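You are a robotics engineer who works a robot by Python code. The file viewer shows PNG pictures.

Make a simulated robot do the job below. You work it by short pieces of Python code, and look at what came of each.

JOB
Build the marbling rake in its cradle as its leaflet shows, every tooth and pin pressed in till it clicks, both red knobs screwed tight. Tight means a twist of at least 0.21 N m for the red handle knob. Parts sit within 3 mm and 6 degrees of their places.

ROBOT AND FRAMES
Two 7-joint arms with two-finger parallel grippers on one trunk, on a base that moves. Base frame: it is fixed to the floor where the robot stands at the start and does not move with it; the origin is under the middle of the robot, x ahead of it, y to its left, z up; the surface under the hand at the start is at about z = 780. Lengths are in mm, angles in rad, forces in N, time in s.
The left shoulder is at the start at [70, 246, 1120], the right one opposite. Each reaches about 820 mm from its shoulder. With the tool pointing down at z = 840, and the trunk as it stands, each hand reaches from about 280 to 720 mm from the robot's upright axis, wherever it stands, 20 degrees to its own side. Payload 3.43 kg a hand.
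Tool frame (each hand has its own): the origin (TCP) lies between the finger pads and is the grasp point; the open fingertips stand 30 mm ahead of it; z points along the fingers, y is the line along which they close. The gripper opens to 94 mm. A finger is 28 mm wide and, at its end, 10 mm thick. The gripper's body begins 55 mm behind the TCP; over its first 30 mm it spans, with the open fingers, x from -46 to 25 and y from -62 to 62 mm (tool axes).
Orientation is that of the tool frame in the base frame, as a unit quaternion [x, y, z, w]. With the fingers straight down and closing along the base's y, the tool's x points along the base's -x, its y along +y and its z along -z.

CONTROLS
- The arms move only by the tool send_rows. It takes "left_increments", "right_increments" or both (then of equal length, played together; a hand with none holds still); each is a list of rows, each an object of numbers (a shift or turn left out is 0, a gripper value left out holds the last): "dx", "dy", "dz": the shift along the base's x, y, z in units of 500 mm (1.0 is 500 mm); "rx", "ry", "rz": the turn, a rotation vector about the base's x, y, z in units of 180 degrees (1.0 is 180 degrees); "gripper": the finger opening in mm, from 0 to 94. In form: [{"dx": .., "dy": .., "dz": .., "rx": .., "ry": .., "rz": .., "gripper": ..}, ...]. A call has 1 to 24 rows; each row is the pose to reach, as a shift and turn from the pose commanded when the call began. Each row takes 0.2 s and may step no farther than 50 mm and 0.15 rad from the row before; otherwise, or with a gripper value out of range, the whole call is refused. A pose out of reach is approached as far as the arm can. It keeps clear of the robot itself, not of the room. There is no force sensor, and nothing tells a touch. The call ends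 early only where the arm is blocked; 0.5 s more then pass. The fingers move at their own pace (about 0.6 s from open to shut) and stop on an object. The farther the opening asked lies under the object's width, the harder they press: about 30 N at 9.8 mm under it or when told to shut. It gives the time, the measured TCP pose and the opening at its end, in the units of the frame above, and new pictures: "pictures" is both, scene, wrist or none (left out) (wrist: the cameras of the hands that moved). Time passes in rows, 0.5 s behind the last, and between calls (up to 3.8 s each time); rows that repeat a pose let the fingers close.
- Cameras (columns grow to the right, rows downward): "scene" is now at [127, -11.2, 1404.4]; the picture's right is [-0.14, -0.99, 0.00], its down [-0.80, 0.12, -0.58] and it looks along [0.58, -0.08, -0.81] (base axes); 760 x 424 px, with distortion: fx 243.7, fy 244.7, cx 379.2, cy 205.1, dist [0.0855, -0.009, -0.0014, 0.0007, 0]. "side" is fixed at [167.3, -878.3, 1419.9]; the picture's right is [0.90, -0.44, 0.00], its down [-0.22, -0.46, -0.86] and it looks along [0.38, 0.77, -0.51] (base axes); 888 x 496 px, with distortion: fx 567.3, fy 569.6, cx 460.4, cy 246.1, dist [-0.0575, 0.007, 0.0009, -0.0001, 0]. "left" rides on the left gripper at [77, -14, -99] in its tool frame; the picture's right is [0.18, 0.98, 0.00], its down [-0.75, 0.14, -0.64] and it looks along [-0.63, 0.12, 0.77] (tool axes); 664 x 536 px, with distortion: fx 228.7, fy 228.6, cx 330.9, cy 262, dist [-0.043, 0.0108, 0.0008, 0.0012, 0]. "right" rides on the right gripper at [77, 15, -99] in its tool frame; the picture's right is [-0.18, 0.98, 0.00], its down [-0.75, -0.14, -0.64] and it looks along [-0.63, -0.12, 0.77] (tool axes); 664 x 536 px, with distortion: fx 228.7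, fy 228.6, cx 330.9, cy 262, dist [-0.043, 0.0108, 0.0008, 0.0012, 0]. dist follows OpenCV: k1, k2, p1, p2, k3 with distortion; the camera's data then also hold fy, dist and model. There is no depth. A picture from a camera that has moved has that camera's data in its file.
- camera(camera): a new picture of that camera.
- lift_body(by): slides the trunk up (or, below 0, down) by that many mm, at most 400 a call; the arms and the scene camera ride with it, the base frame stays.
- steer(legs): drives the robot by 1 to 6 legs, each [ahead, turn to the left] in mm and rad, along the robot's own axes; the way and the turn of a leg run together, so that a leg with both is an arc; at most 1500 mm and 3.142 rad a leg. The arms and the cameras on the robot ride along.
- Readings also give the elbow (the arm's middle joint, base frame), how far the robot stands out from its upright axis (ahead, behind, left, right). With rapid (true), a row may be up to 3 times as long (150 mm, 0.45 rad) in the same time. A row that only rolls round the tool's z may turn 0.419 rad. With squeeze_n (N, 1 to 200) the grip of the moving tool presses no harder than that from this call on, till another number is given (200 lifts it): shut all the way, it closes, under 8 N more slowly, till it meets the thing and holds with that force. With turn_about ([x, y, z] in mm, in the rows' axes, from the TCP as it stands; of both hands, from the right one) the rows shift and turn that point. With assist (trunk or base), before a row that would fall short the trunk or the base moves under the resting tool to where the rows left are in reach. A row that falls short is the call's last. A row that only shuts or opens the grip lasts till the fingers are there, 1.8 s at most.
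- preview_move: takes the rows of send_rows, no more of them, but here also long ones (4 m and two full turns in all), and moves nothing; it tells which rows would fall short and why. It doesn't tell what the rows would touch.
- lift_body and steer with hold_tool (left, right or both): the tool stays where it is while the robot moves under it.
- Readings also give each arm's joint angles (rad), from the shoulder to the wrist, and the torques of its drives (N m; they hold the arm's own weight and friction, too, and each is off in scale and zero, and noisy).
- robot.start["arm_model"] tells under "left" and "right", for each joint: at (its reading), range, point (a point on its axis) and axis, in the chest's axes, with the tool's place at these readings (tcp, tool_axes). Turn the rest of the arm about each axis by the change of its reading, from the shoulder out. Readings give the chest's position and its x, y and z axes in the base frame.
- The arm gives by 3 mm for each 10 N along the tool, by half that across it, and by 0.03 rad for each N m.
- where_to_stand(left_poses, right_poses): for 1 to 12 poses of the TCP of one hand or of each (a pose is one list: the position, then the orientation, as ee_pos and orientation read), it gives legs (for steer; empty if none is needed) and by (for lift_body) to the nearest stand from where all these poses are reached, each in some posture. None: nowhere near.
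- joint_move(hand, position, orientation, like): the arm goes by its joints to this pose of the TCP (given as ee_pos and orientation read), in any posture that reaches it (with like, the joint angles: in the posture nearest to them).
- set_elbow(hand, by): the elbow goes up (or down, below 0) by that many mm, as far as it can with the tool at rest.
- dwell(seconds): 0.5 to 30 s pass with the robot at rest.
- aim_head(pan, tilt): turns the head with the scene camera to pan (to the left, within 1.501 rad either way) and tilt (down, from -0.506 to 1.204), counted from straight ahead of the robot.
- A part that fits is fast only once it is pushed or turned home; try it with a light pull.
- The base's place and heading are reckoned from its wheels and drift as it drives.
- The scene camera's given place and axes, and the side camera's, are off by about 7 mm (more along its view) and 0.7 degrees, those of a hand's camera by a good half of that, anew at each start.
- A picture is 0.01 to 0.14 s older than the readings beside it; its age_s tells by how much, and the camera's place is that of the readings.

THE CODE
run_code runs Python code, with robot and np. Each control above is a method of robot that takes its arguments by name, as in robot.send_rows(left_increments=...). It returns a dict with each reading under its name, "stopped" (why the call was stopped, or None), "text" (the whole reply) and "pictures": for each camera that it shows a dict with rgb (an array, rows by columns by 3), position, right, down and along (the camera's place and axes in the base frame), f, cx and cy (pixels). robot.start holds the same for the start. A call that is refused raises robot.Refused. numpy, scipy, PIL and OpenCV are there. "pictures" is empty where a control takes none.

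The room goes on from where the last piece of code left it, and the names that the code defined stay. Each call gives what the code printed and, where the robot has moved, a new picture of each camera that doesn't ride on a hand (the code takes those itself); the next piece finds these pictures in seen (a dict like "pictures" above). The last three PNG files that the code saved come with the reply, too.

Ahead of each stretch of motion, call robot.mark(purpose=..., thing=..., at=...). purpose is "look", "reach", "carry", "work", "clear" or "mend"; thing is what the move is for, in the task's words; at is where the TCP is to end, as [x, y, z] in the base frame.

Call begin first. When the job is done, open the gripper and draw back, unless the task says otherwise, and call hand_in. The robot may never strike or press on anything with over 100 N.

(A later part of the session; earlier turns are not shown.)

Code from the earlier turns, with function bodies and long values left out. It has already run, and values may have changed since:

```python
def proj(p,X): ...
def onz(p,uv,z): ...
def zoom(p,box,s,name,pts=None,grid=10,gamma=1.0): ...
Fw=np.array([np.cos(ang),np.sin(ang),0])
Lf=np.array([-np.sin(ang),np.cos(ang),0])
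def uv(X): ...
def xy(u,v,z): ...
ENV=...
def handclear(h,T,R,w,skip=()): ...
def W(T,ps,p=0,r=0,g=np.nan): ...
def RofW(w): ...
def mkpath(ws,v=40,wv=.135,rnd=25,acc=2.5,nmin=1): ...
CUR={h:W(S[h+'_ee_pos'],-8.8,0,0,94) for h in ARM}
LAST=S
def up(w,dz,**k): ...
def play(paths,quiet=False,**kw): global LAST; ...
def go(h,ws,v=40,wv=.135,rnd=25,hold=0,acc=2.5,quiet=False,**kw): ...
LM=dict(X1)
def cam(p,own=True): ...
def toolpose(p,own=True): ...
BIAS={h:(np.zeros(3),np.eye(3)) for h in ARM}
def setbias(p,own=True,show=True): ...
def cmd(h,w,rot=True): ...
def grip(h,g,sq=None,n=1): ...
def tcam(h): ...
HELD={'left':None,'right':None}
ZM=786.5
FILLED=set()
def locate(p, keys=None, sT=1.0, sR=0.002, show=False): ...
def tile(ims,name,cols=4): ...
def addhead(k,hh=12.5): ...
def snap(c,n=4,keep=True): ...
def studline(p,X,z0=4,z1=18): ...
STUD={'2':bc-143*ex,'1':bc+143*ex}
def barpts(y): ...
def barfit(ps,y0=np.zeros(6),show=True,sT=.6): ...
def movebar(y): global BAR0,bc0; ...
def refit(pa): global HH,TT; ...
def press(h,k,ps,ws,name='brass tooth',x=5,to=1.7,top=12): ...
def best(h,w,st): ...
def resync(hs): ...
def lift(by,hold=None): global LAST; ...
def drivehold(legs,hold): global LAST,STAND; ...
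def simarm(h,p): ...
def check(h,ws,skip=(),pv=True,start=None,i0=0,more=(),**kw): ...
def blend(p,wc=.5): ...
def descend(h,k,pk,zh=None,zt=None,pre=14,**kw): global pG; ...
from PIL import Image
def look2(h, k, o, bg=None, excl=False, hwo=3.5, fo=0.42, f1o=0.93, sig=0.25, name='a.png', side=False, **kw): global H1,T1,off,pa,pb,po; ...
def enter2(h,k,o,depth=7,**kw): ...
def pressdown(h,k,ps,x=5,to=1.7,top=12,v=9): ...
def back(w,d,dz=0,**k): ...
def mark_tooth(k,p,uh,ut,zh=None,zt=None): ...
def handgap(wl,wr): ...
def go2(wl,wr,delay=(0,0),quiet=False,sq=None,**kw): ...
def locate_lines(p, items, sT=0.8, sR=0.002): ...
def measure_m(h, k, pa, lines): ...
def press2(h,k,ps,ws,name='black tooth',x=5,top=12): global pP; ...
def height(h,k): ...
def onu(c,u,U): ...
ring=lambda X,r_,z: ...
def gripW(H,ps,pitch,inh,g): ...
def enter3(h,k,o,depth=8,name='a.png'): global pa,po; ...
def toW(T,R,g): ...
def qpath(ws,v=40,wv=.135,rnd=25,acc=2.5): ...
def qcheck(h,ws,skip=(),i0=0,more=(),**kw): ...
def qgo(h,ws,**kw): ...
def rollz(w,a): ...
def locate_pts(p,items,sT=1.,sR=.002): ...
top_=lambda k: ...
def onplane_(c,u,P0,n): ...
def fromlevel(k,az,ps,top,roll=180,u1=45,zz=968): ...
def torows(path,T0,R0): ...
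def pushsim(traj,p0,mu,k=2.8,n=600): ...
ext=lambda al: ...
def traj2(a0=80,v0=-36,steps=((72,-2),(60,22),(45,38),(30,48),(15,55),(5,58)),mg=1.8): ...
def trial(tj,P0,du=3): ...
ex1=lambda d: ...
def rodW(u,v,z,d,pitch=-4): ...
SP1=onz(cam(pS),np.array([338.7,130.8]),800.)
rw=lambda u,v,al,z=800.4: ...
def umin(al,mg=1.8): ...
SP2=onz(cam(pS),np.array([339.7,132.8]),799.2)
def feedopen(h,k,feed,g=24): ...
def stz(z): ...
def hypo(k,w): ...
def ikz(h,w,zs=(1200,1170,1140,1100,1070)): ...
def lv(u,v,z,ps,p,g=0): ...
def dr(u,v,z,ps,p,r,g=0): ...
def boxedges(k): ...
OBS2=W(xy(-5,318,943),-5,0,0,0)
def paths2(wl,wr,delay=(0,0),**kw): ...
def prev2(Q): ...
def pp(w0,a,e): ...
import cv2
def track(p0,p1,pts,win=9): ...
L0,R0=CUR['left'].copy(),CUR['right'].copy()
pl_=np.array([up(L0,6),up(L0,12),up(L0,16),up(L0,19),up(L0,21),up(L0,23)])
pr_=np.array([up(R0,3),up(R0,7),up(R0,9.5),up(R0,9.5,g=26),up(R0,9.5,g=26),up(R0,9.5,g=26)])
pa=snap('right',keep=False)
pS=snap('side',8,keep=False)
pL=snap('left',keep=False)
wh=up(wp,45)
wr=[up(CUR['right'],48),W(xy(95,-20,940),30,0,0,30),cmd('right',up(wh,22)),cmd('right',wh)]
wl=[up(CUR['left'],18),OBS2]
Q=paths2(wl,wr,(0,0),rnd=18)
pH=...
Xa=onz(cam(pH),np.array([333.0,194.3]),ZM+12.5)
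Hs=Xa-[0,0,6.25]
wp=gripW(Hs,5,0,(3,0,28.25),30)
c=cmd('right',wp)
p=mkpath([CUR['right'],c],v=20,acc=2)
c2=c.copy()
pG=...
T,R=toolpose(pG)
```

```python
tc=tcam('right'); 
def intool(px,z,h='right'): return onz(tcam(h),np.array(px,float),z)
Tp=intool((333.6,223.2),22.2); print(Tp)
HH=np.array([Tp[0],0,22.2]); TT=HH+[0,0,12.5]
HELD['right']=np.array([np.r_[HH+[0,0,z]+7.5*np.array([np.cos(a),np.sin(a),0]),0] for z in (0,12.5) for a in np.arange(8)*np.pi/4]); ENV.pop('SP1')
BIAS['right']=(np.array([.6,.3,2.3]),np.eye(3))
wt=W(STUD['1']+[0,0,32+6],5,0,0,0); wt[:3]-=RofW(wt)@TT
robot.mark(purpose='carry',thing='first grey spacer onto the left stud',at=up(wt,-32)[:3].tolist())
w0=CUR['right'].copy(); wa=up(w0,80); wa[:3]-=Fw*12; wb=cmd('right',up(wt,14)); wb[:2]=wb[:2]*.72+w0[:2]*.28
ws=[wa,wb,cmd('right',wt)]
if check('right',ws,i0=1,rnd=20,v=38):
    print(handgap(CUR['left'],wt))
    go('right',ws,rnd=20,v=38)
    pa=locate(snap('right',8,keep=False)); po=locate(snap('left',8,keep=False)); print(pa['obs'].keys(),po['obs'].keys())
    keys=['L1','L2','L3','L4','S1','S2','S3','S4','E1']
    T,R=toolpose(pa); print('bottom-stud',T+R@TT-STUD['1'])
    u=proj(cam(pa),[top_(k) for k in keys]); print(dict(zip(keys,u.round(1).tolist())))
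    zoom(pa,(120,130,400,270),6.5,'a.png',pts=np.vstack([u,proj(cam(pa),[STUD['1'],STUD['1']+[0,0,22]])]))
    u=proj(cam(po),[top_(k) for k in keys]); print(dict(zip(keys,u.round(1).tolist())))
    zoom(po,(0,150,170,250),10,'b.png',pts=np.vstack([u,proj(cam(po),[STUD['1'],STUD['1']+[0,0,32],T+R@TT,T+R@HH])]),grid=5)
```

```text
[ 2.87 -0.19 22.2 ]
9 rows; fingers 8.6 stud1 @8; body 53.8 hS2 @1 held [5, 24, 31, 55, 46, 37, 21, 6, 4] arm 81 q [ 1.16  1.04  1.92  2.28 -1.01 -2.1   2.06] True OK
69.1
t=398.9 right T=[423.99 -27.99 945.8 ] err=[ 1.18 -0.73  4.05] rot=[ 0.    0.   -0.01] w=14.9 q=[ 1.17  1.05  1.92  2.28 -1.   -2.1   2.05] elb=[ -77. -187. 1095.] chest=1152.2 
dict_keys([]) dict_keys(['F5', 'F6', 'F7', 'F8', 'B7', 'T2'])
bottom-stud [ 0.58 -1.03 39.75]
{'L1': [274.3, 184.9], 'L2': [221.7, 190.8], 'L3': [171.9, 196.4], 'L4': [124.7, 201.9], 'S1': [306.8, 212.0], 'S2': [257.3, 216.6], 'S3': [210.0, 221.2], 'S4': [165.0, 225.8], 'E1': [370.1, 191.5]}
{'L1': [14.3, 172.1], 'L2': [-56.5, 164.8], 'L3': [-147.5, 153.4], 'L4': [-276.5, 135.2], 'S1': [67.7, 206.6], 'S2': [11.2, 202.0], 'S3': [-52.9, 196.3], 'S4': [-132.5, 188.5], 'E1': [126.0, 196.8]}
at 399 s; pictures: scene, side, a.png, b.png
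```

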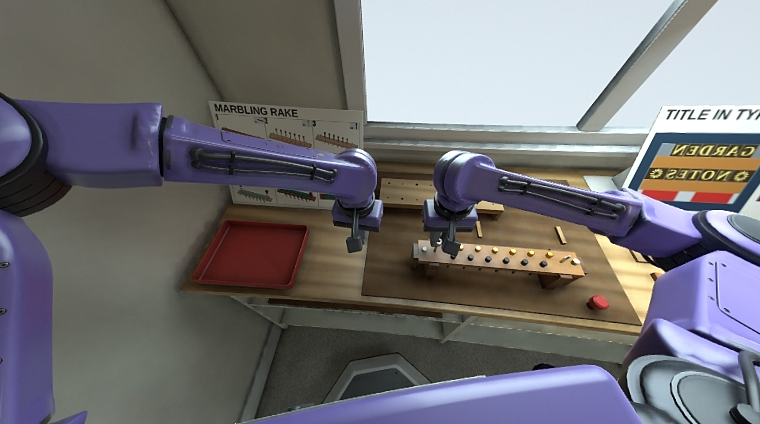

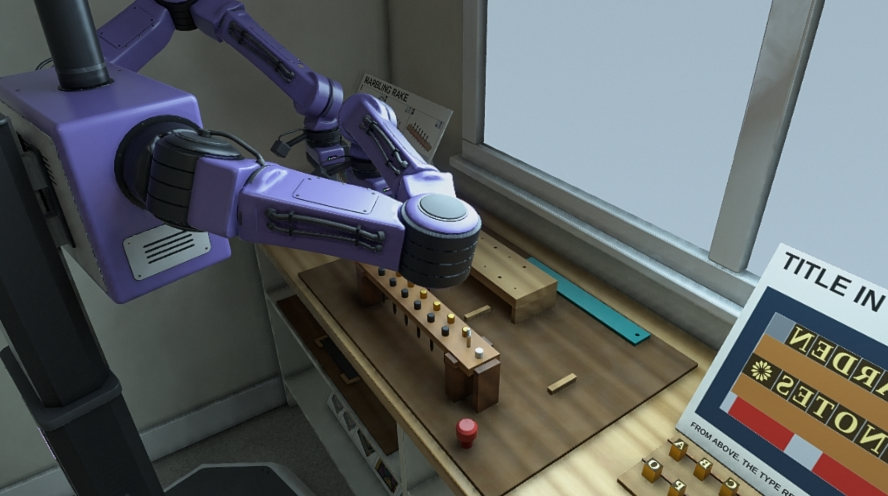

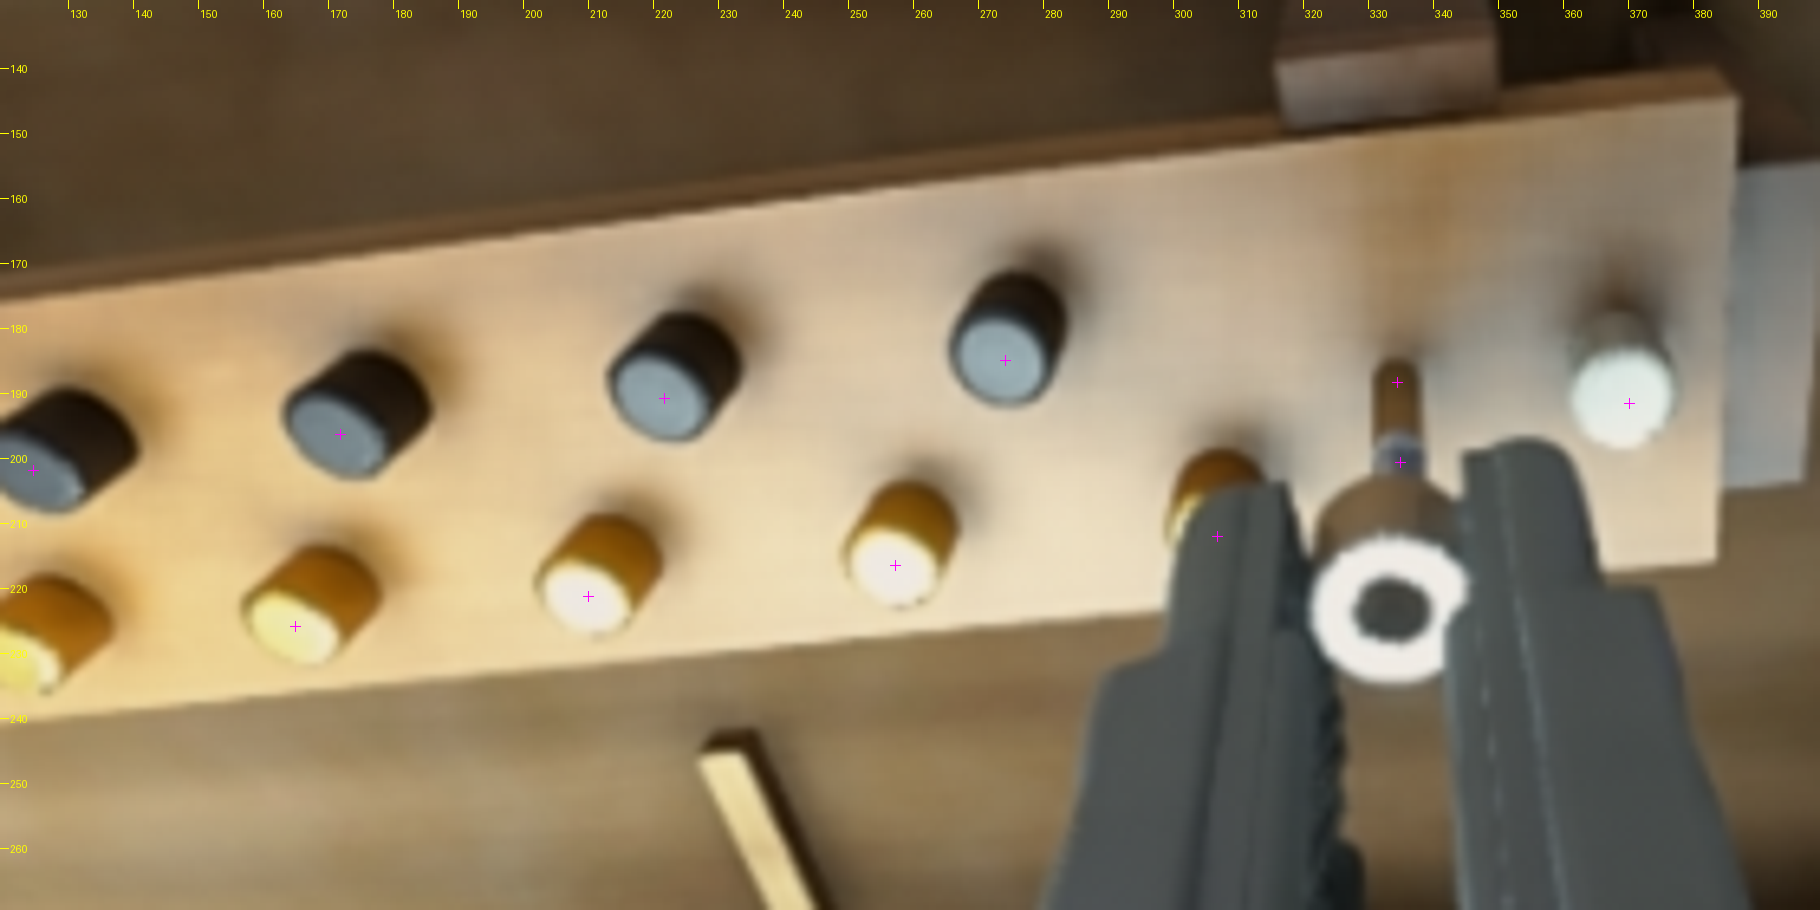

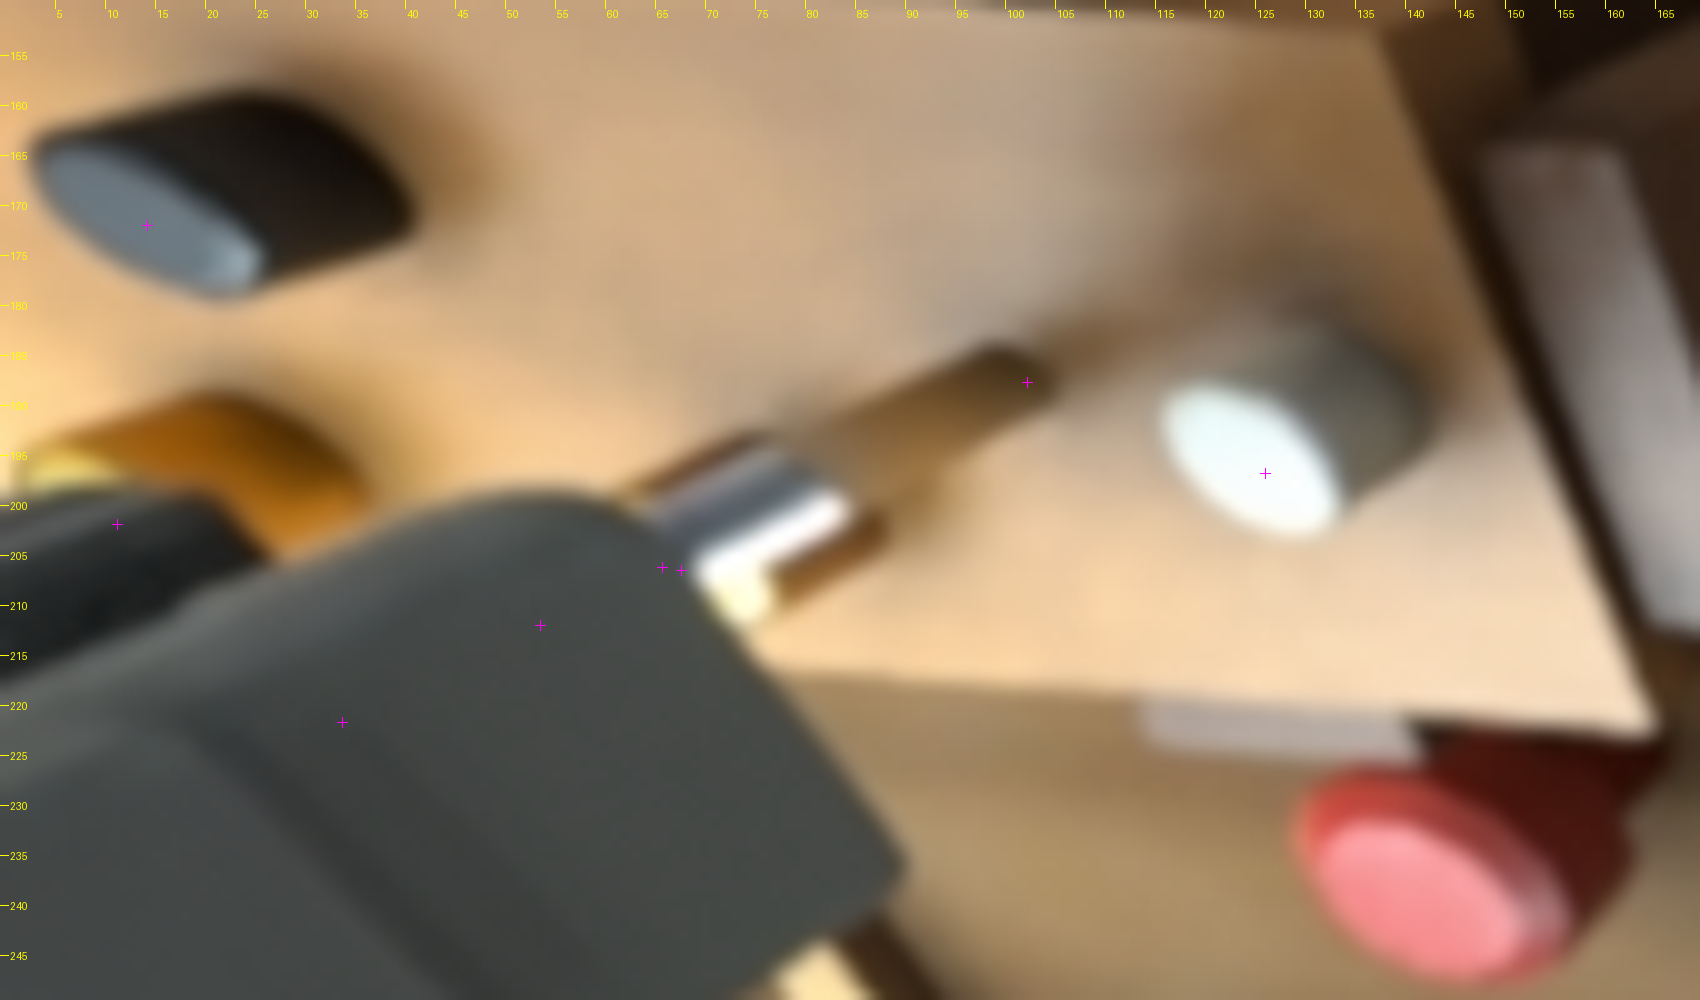

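```python
D=dict(L1=(273.3,185.0),L2=(221.0,190.7),L3=(171.3,196.4),S2=(256.9,216.3),S3=(209.6,221.3),S4=(164.7,225.9),E1=(369.2,190.7),L4=(124.4,202))
pa=locate_pts(pa,[(top_(k),u_) for k,u_ in D.items()],sT=1.5); T,R=toolpose(pa)
print('bottom-stud',T+R@TT-STUD['1'],uv(T+R@TT)-uv(STUD['1']))
print(studline(pa,STUD['1'],3,16), proj(cam(pa),[STUD['1']+[0,0,z]-Fw*3 for z in (0,22)]))
print({k:(uv(LM[k])[:2]).round(2) for k in ('E1','E2','S1','S7','L1','L6')}, np.linalg.norm(STUD['1']-STUD['2']), np.linalg.norm(LM['T1']-LM['T2']))
zoom(pa,(315,175,355,240),15,'a.png',pts=proj(cam(pa),[STUD['1']+[0,0,z]-Fw*3 for z in (0,22)]+[T+R@HH]),grid=5)
```

```text
res [[0.17, -0.28], [0.06, -0.0], [0.12, 0.01], [-0.18, 0.09], [-0.09, -0.14], [-0.07, -0.04], [-0.0, 0.38], [-0.04, 0.01]] [0.06 0.6  0.41]
bottom-stud [ 0.63 -0.4  40.17] [ 0.57 -0.5  40.17]
stud width px 7.9 expected 8.0 off mm -0.51
(array([ 0.1, -1. , -0. ]), np.float64(-0.5094039520550382)) [[333.34 184.39]
 [333.66 196.32]]
{'E1': array([  0.67, 165.14]), 'E2': array([   3.37, -173.42]), 'S1': array([ 13.06, 115.96]), 'S7': array([  14.68, -124.35]), 'L1': array([-10.84,  95.75]), 'L6': array([  -9.45, -104.58])} 286.0 284.82694136646467
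at 399 s; pictures: a.png
```

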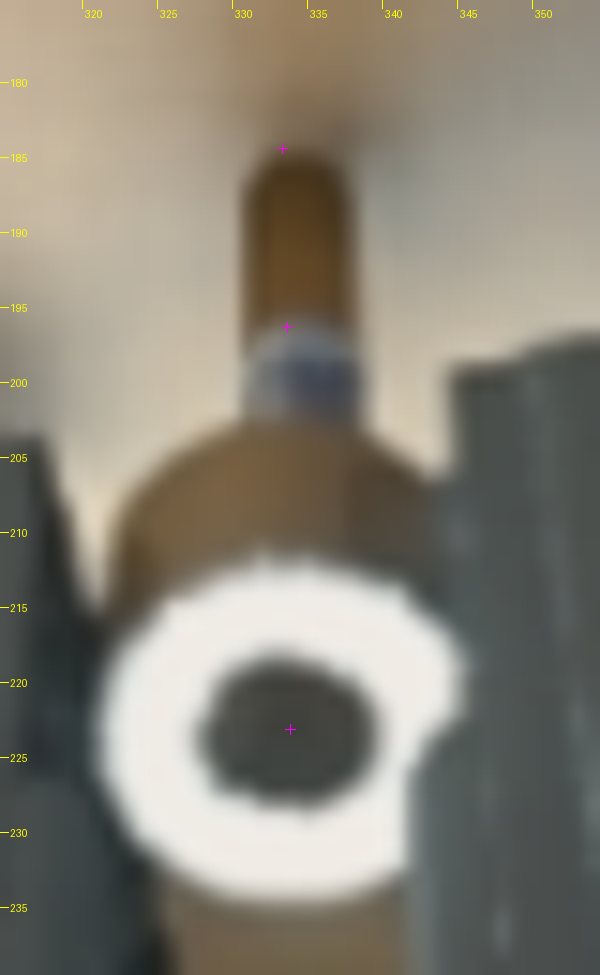

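```python
STUD['1']=STUD['1']+Lf*.45
off=T+R@(TT+[0,-.15,0])-STUD['1']; print(off)
c=CUR['right'].copy(); c[:2]-=off[:2]; c[2]-=off[2]-34.5
play({'right':np.array([(CUR['right']+c)/2,c])})
pa0=pa; pa=snap('right',8,keep=False)
def relocate(p0,p1,D,win=11,sT=1.5):
    # heads marked in p0, tracked into p1 (start from the predicted shift)
    X=[top_(k) for k in D]; U=np.array(list(D.values()),float); pr=proj(cam(blend(dict(p1))),X)-proj(cam(blend(dict(p0))),X)
    g0=cv2.cvtColor(p0['rgb'],cv2.COLOR_RGB2GRAY); g1=cv2.cvtColor(p1['rgb'],cv2.COLOR_RGB2GRAY)
    q,s,e=cv2.calcOpticalFlowPyrLK(g0,g1,np.float32(U).reshape(-1,1,2),np.float32(U+pr).reshape(-1,1,2),winSize=(2*win+1,2*win+1),maxLevel=0,flags=cv2.OPTFLOW_USE_INITIAL_FLOW)
    q=q.reshape(-1,2); return locate_pts(p1,list(zip(X,q)),sT=sT),dict(zip(D,q))
pa,D1=relocate(pa0,pa,D); T,R=toolpose(pa); print('bottom-stud',uv(T+R@TT)-uv(STUD['1'])); print(studline(pa,STUD['1'],3,14))
zoom(pa,(315,175,355,240),15,'a.png',pts=proj(cam(pa),[STUD['1']+[0,0,z]-Fw*3 for z in (0,22)]+[T+R@HH]),grid=5)
```

```text
[ 0.74 -1.   40.17]
t=399.6 right T=[423.29 -27.5  937.9 ] err=[ 1.21 -1.23  1.82] rot=[-0.01  0.11 -0.01] w=14.9 q=[ 1.16  1.04  1.92  2.27 -1.02 -2.09  2.05] elb=[ -79. -188. 1099.] chest=1152.2 
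res [[0.54, -0.42], [0.13, -0.14], [0.07, -0.09], [-0.0, 0.24], [-0.05, -0.01], [-0.14, 0.11], [-0.27, 0.39], [-0.19, 0.02]] [0.53 0.93 2.19]
bottom-stud [ 0.4  -0.14 34.05]
stud width px 8.0 expected 8.2 off mm 0.57
(array([ 0.09, -1.  ,  0.  ]), np.float64(0.5653162980423758))
at 400 s; pictures: scene, side, a.png
```

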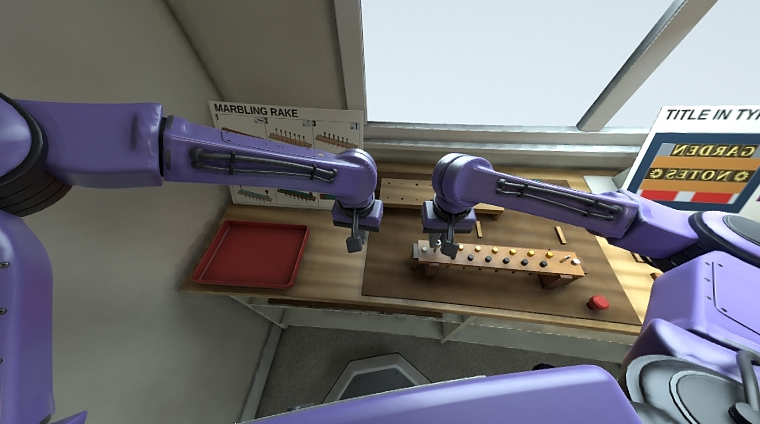

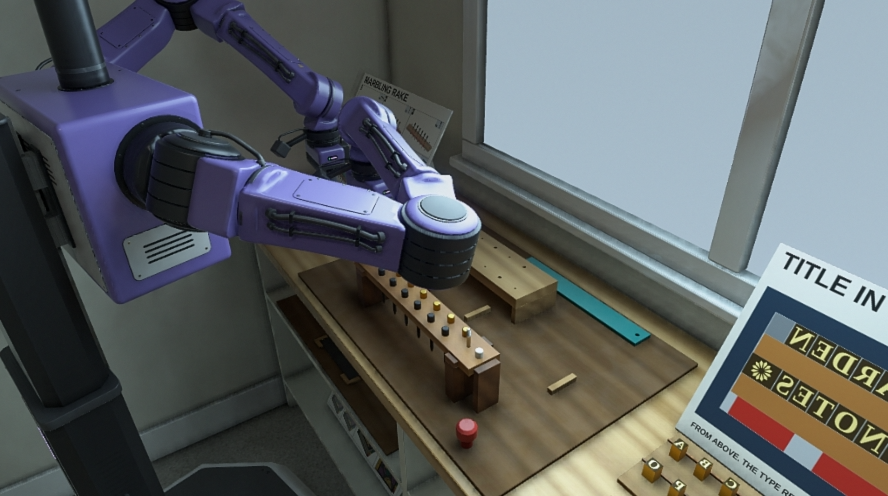

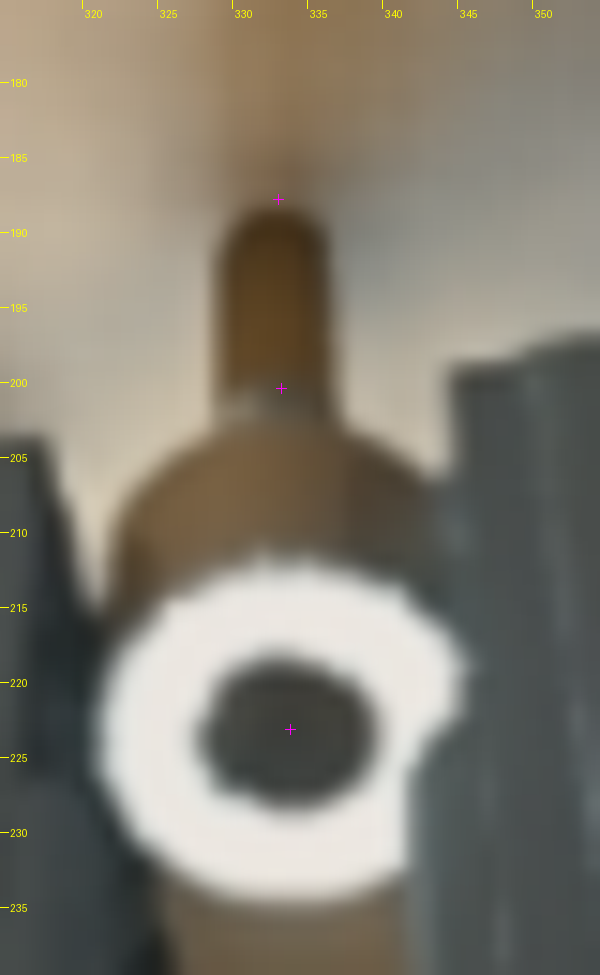

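```python
c=CUR['right'].copy(); c[:3]-=Fw*.3+Lf*.1
play({'right':np.array([up(c,-2),up(c,-4.5),up(c,-7.5),up(c,-10)])})
pa0=pa; pa=snap('right',8,keep=False)
pa,D2=relocate(pa0,pa,D1); T,R=toolpose(pa); print('bottom-stud',uv(T+R@TT)-uv(STUD['1'])); print(LAST['right_joint torques'])
zoom(pa,(315,175,355,240),15,'a.png',pts=proj(cam(pa),[STUD['1']+[0,0,z]-Fw*3 for z in (0,)]+[T+R@HH]),grid=5)
```

```text
t=400.8 right T=[422.48 -26.4  928.7 ] err=[0.68 0.   2.62] rot=[ 0.    0.   -0.01] w=14.9 q=[ 1.14  1.04  1.91  2.27 -1.06 -2.06  2.03] elb=[ -78. -190. 1089.] chest=1152.2 
res [[0.65, -0.6], [0.17, -0.22], [0.16, -0.15], [0.02, 0.37], [-0.04, 0.15], [-0.26, 0.13], [-0.49, 0.34], [-0.18, -0.01]] [ 0.8  -0.17  1.45]
bottom-stud [-0.05 -0.09 24.1 ]
[9.58, 3.41, 6.86, 1.07, -0.02, 0.04, 0.04]
at 401 s; pictures: scene, side, a.png
```

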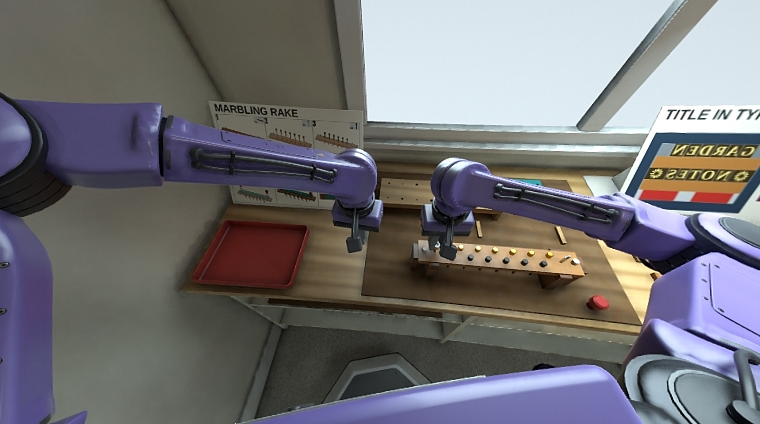

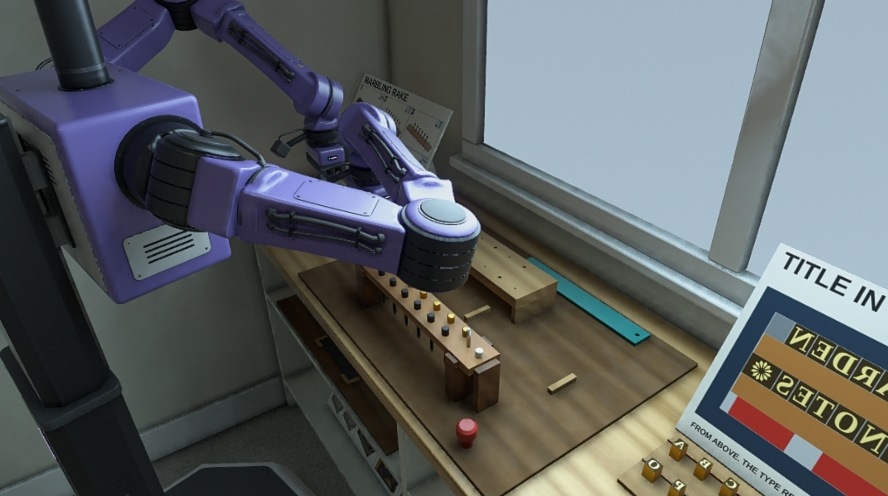

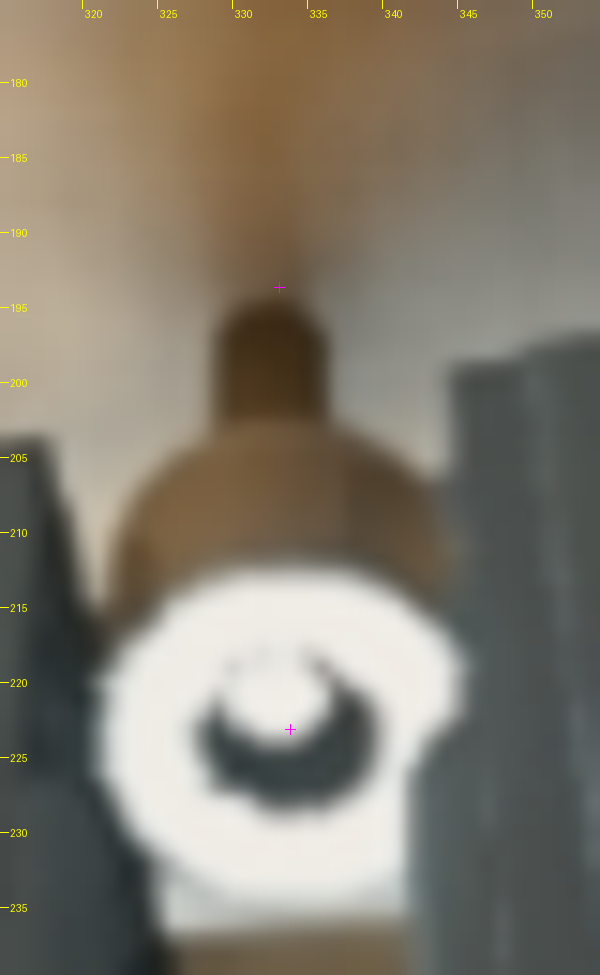

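```python
c=CUR['right'].copy()
play({'right':np.array([up(c,-5),up(c,-10),up(c,-13),up(c,-13,g=30),up(c,-13,g=30)])}); HELD['right']=None
ENV['sp1']=tuple(np.repeat(uv(STUD['1']),2)+[-8,8,-8,8,0,13])
pa=blend(snap('right',keep=False)); po=snap('left',keep=False)
tile([zoom(pa,(295,175,375,255),10,None,pts=proj(cam(pa),[STUD['1']+[0,0,z] for z in (12.5,32)]),grid=5),zoom(po,(60,150,160,230),10,None,grid=5)],'a.png')
Hs=SP2.copy(); Hs[2]=ZM+6.25; wp=gripW(Hs,0,0,(3,0,28.25),30); wh=up(wp,58)
print(handclear('right',wp[:3],RofW(wp),30,('SP2',)))
wr=[up(CUR['right'],32),cmd('right',up(wh,45)),cmd('right',wh)]; wr[1][:3]-=Fw*25
check('right',wr,i0=2,rnd=18,more=[cmd('right',wp)])
```

```text
t=402.1 right T=[421.37 -26.02 915.1 ] err=[-0.42  0.39  2.02] rot=[ 0.01 -0.11  0.11] w=29.9 q=[ 1.11  1.04  1.89  2.27 -1.12 -2.03  2.01] elb=[ -78. -186. 1083.] chest=1152.1 
((np.float64(6.6), 'teal'), (np.float64(24.9), 'sill'))
12 rows; fingers 11.2 rack @11; body 38.6 frame @11 arm 39 q [ 1.22  0.49  2.03  0.89 -1.36 -1.94  1.2 ] True OK
at 402 s; pictures: scene, side, a.png
```

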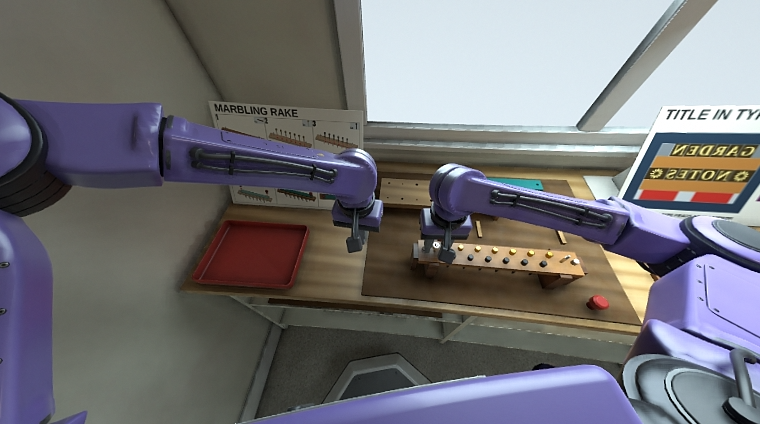

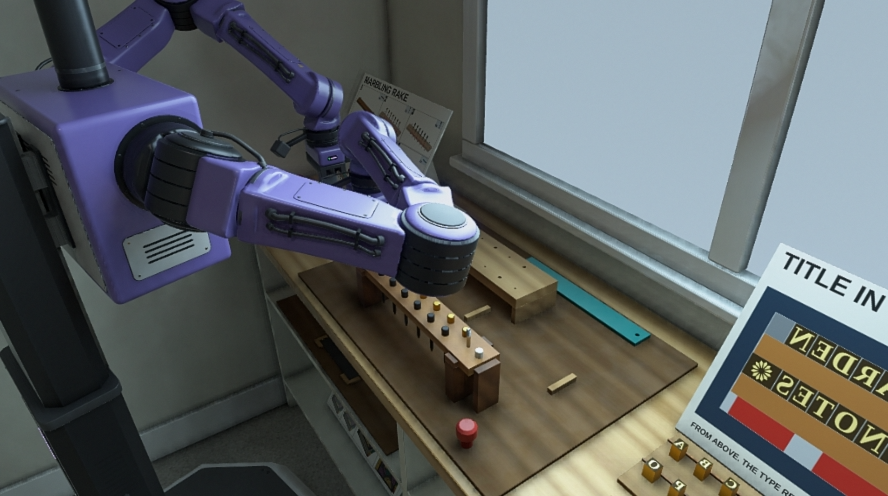

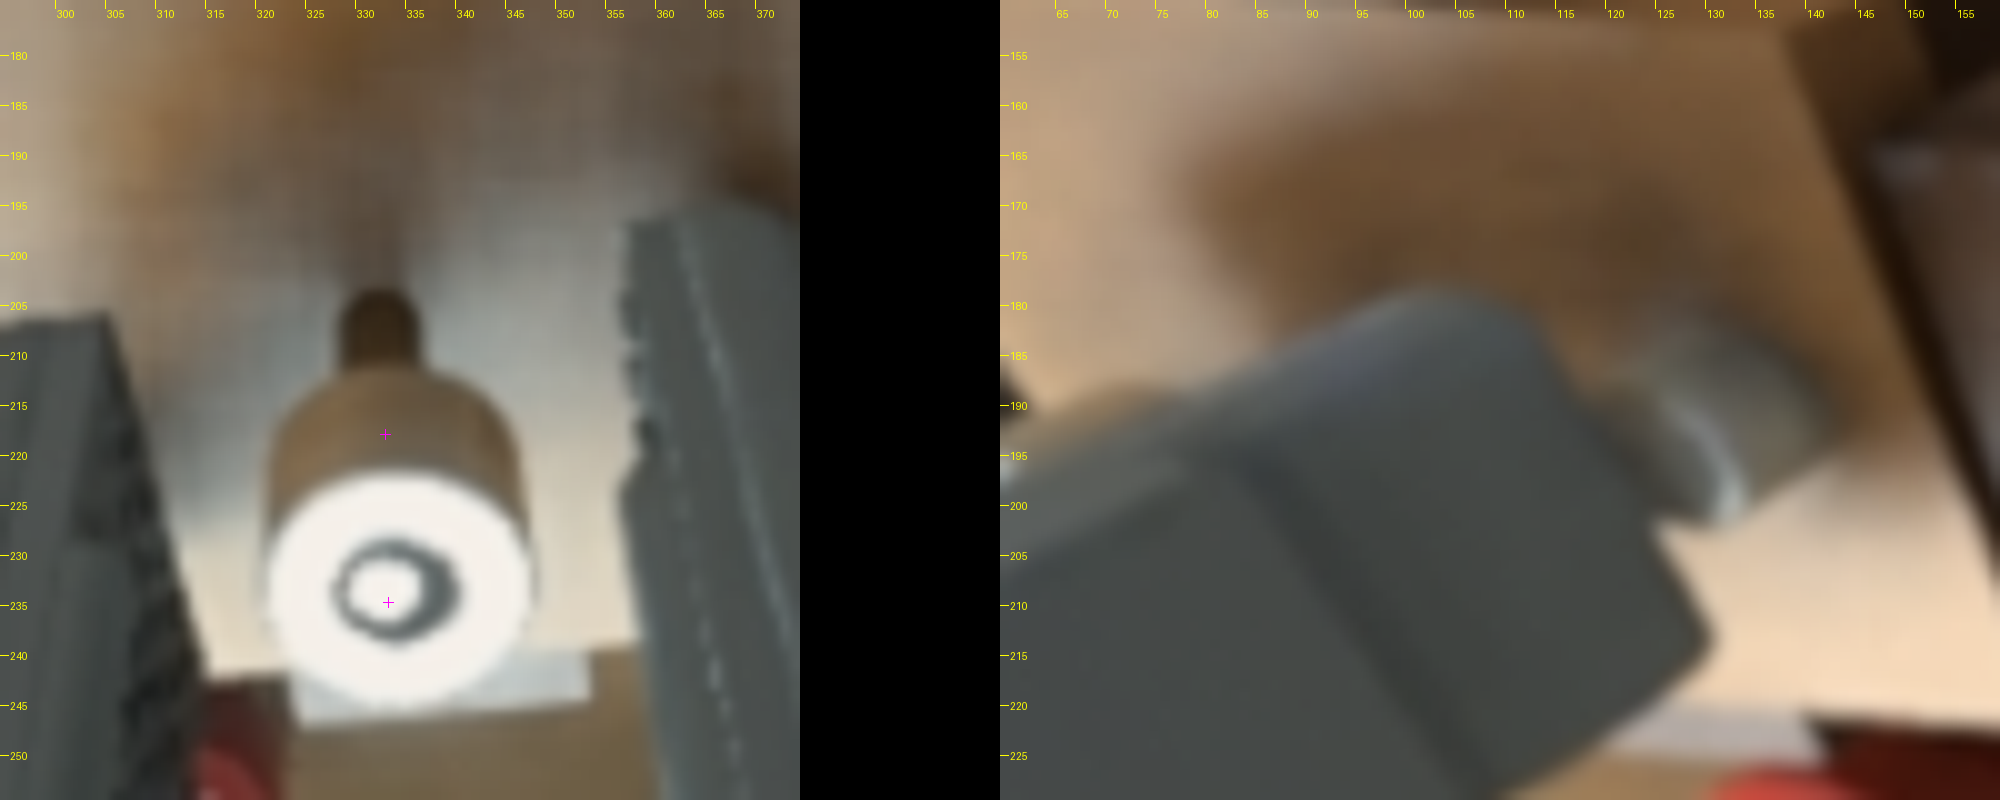

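```python
pa=snap('right',16,keep=False); keys=['L1','L2','L3','L4','S2','S3','S4','E1']; blend(pa)
u=proj(cam(pa),[top_(k) for k in keys]); print(dict(zip(keys,u.round(1).tolist())))
zoom(pa,(90,160,400,275),6,'a.png',pts=u)
g=pa['rgb'].astype(float); im=np.clip((g-60)*1.3,0,255).astype(np.uint8)
pc=snap('scene',16,keep=False)
tile([zoom(pa,(315,198,355,250),19,None,grid=5,gamma=1.6,pts=proj(tcam('right'),[[2.87,0,z] for z in (12,22.2,34.7)])),zoom(pc,(420,230,455,260),26,None,grid=5,gamma=.9)],'b.png')
print(proj(tcam('right'),[[2.87,0,z] for z in (12,22.2,34.7)]))
```

```text
{'L1': [262.4, 206.8], 'L2': [202.3, 213.0], 'L3': [145.9, 218.8], 'L4': [92.6, 224.4], 'S2': [244.4, 240.6], 'S3': [191.1, 245.3], 'S4': [140.8, 249.8], 'E1': [373.2, 214.2]}
[[334.1  232.27]
 [333.9  223.15]
 [333.68 213.29]]
at 402 s; pictures: a.png, b.png
```

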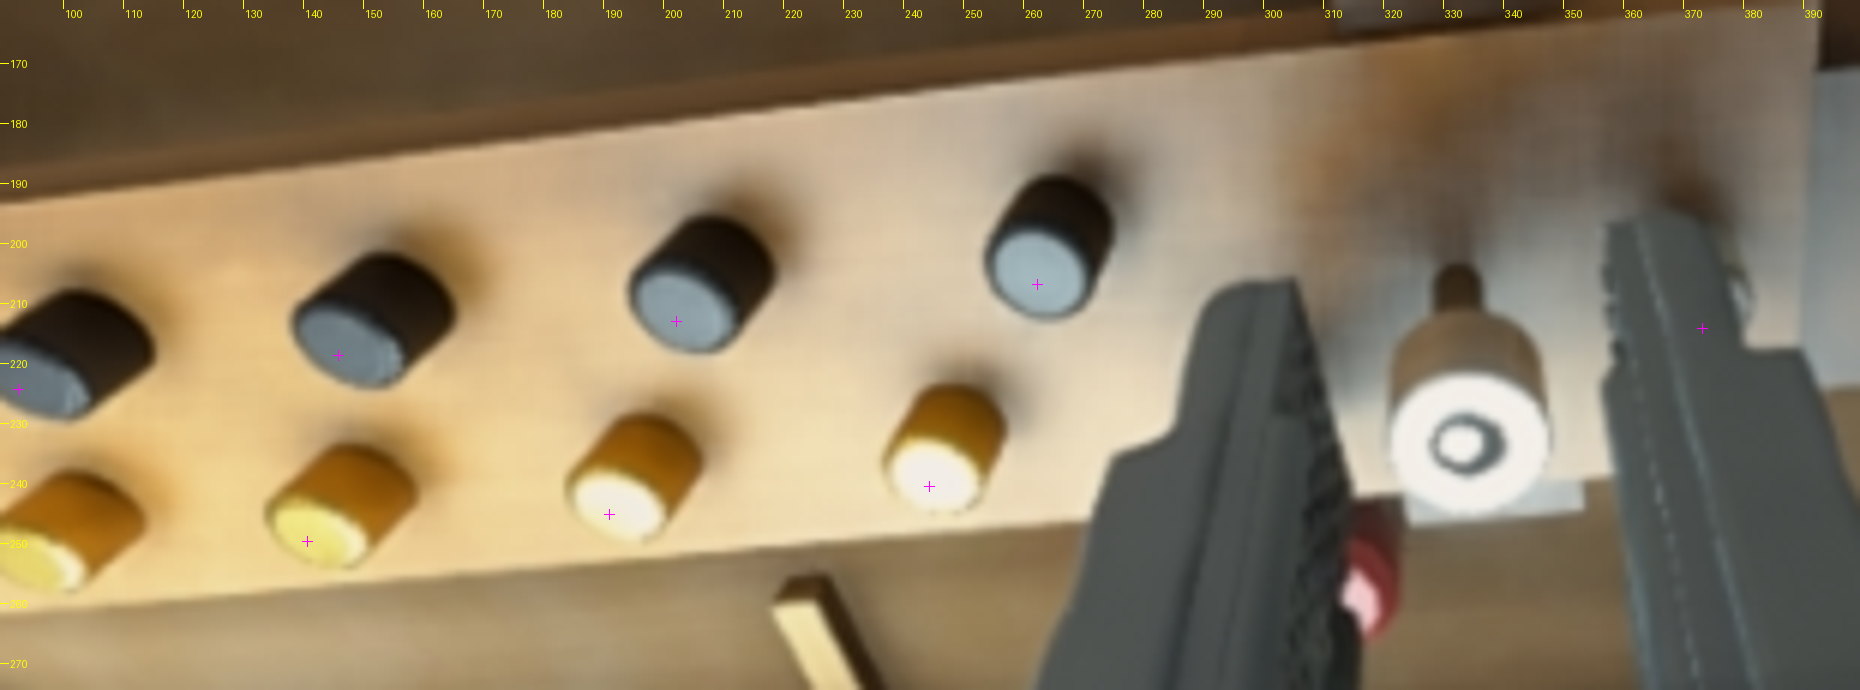

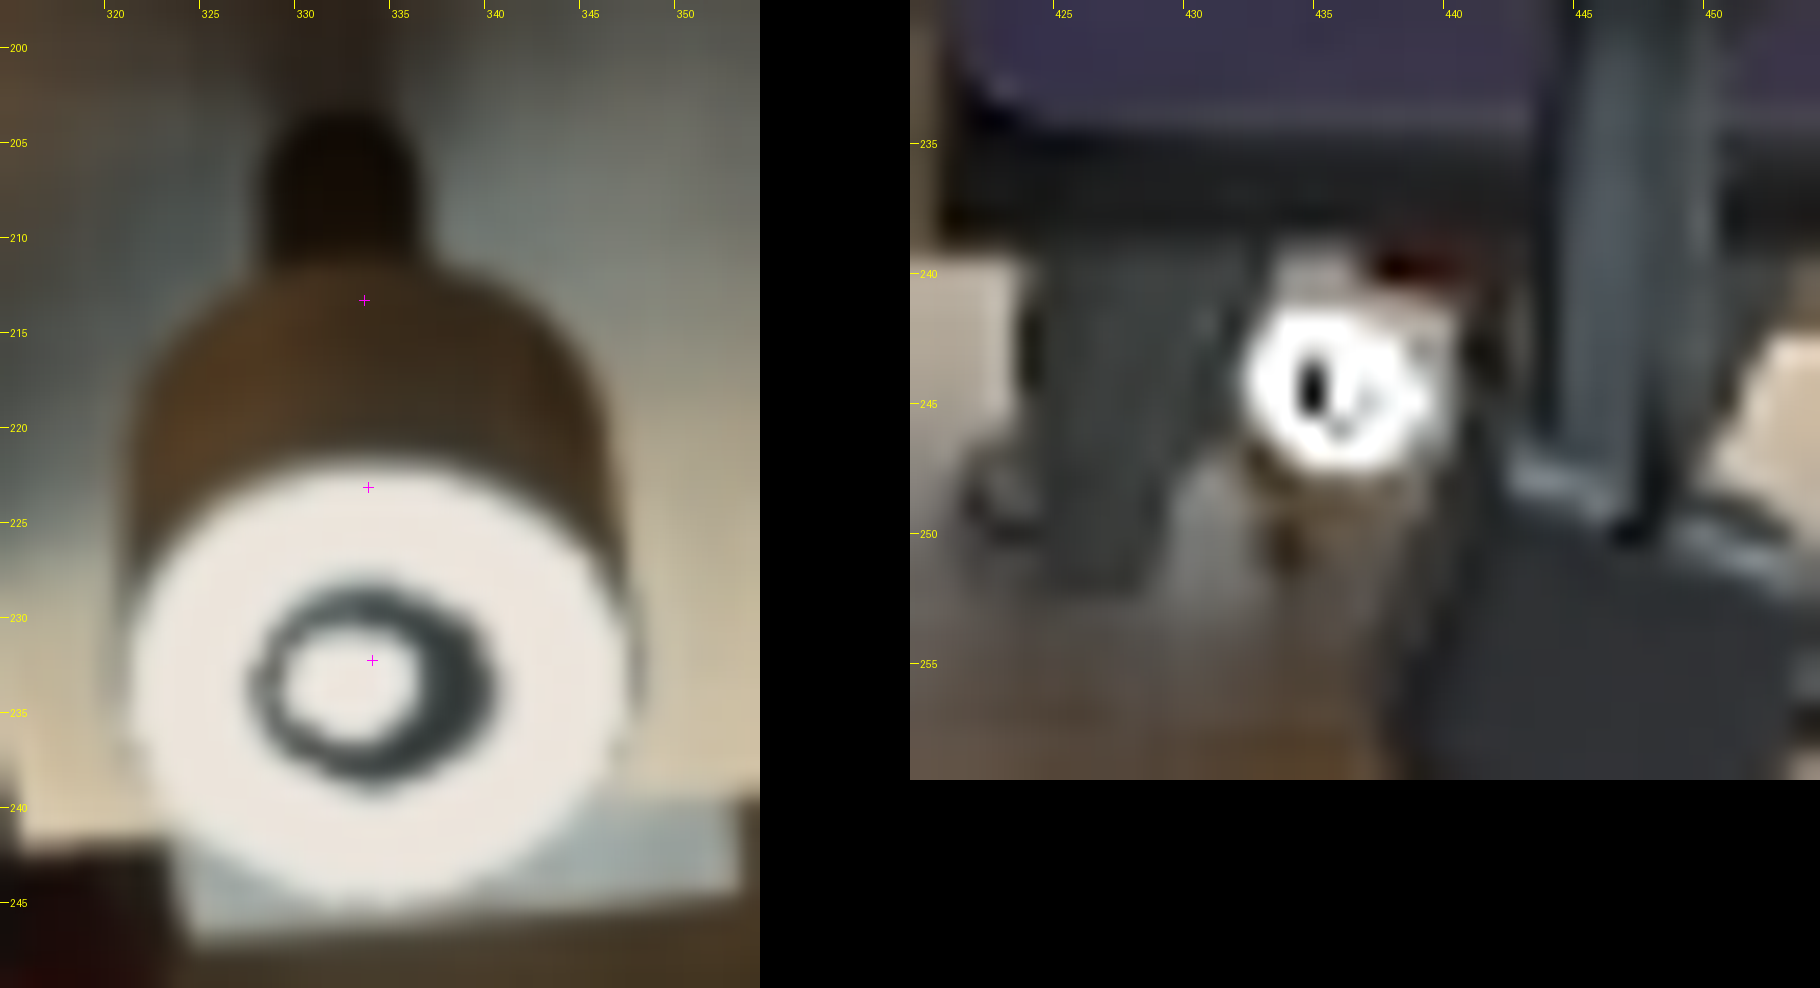

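```python
robot.mark(purpose='mend',thing='first grey spacer: centre it so that it slides down the stud',at=CUR['right'][:3].tolist())
c=CUR['right'].copy(); c[:3]+=-Lf*.9+Fw*.1; c1=c.copy(); c1[6]=22; c2=c.copy(); c2[6]=0
play({'right':np.array([c1,c1,c2,c2,c2])},squeeze_n=10)
pa=snap('right',8,keep=False)
zoom(pa,(315,190,355,250),16,'a.png',grid=5,gamma=1.2,pts=proj(tcam('right'),[[2.87,0,z] for z in (12,22.2,34.7)]))
```

```text
t=404.5 right T=[421.89 -27.61 915.7 ] err=[-0.14 -0.33  2.62] rot=[ 0.01 -0.11  0.11] w=14.5 q=[ 1.11  1.04  1.89  2.27 -1.12 -2.02  2.  ] elb=[ -80. -187. 1086.] chest=1152.2
at 405 s; pictures: scene, side, a.png
```

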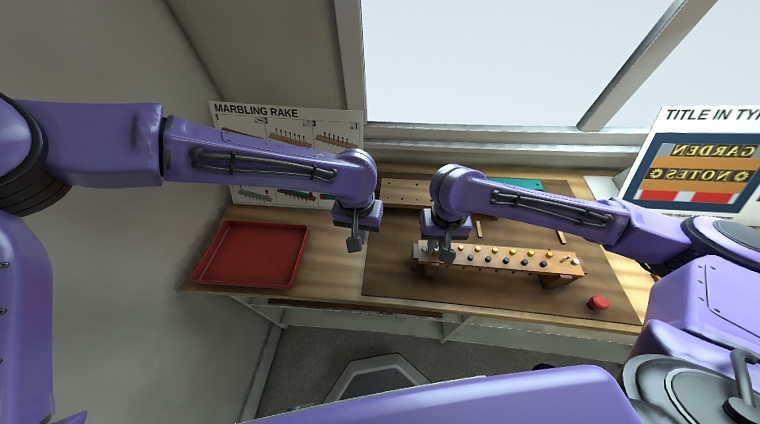

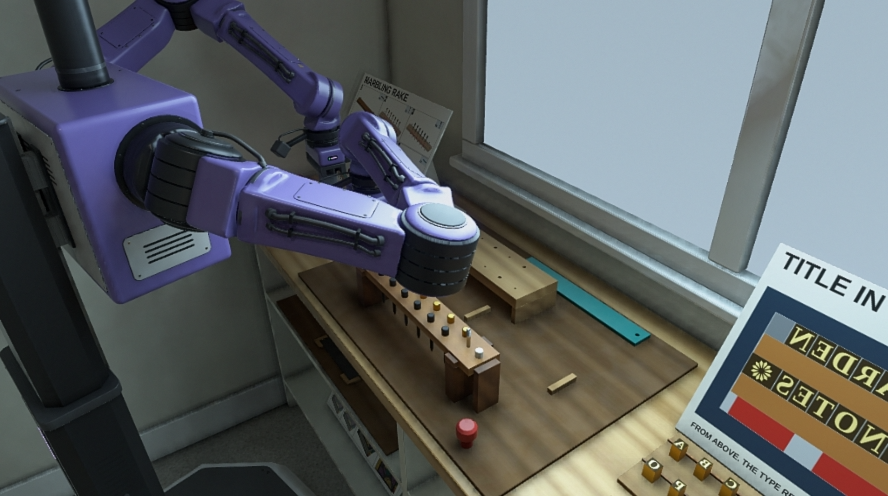

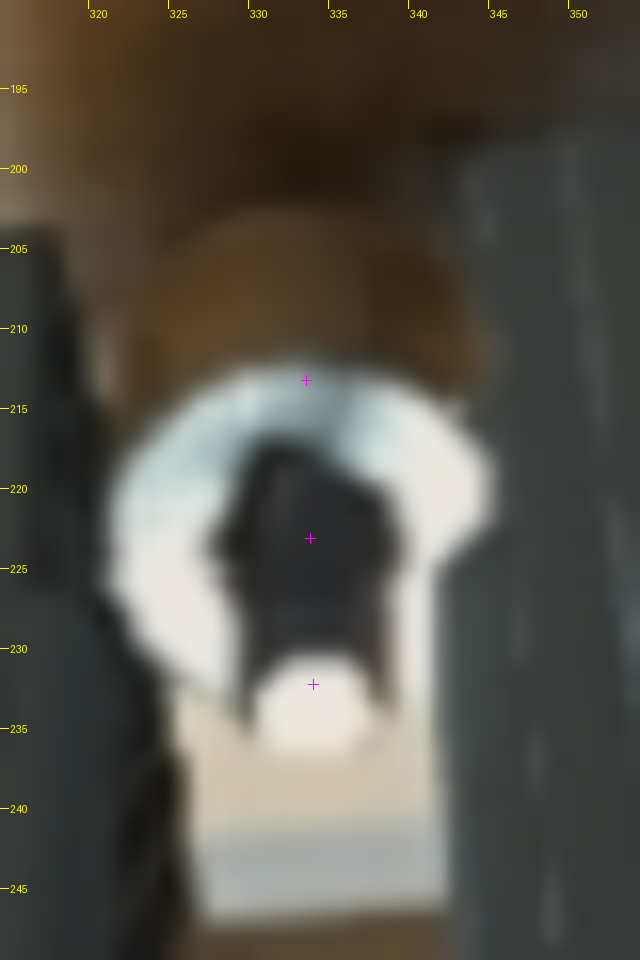

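```python
robot.mark(purpose='clear',thing='first grey spacer',at=up(CUR['right'],32)[:3].tolist())
grip('right',30)
pa=blend(snap('right',8,keep=False))
zoom(pa,(310,185,360,250),15,'a.png',grid=5,gamma=.9,pts=proj(cam(pa),[STUD['1']+[0,0,z] for z in (12,32)]))
```

```text
t=405.1 right T=[422.09 -27.71 915.6 ] err=[ 0.06 -0.43  2.52] rot=[ 0.01 -0.11  0.11] w=30.6 q=[ 1.11  1.04  1.89  2.27 -1.12 -2.02  2.  ] elb=[ -83. -190. 1086.] chest=1152.2
at 405 s; pictures: scene, side, a.png
```

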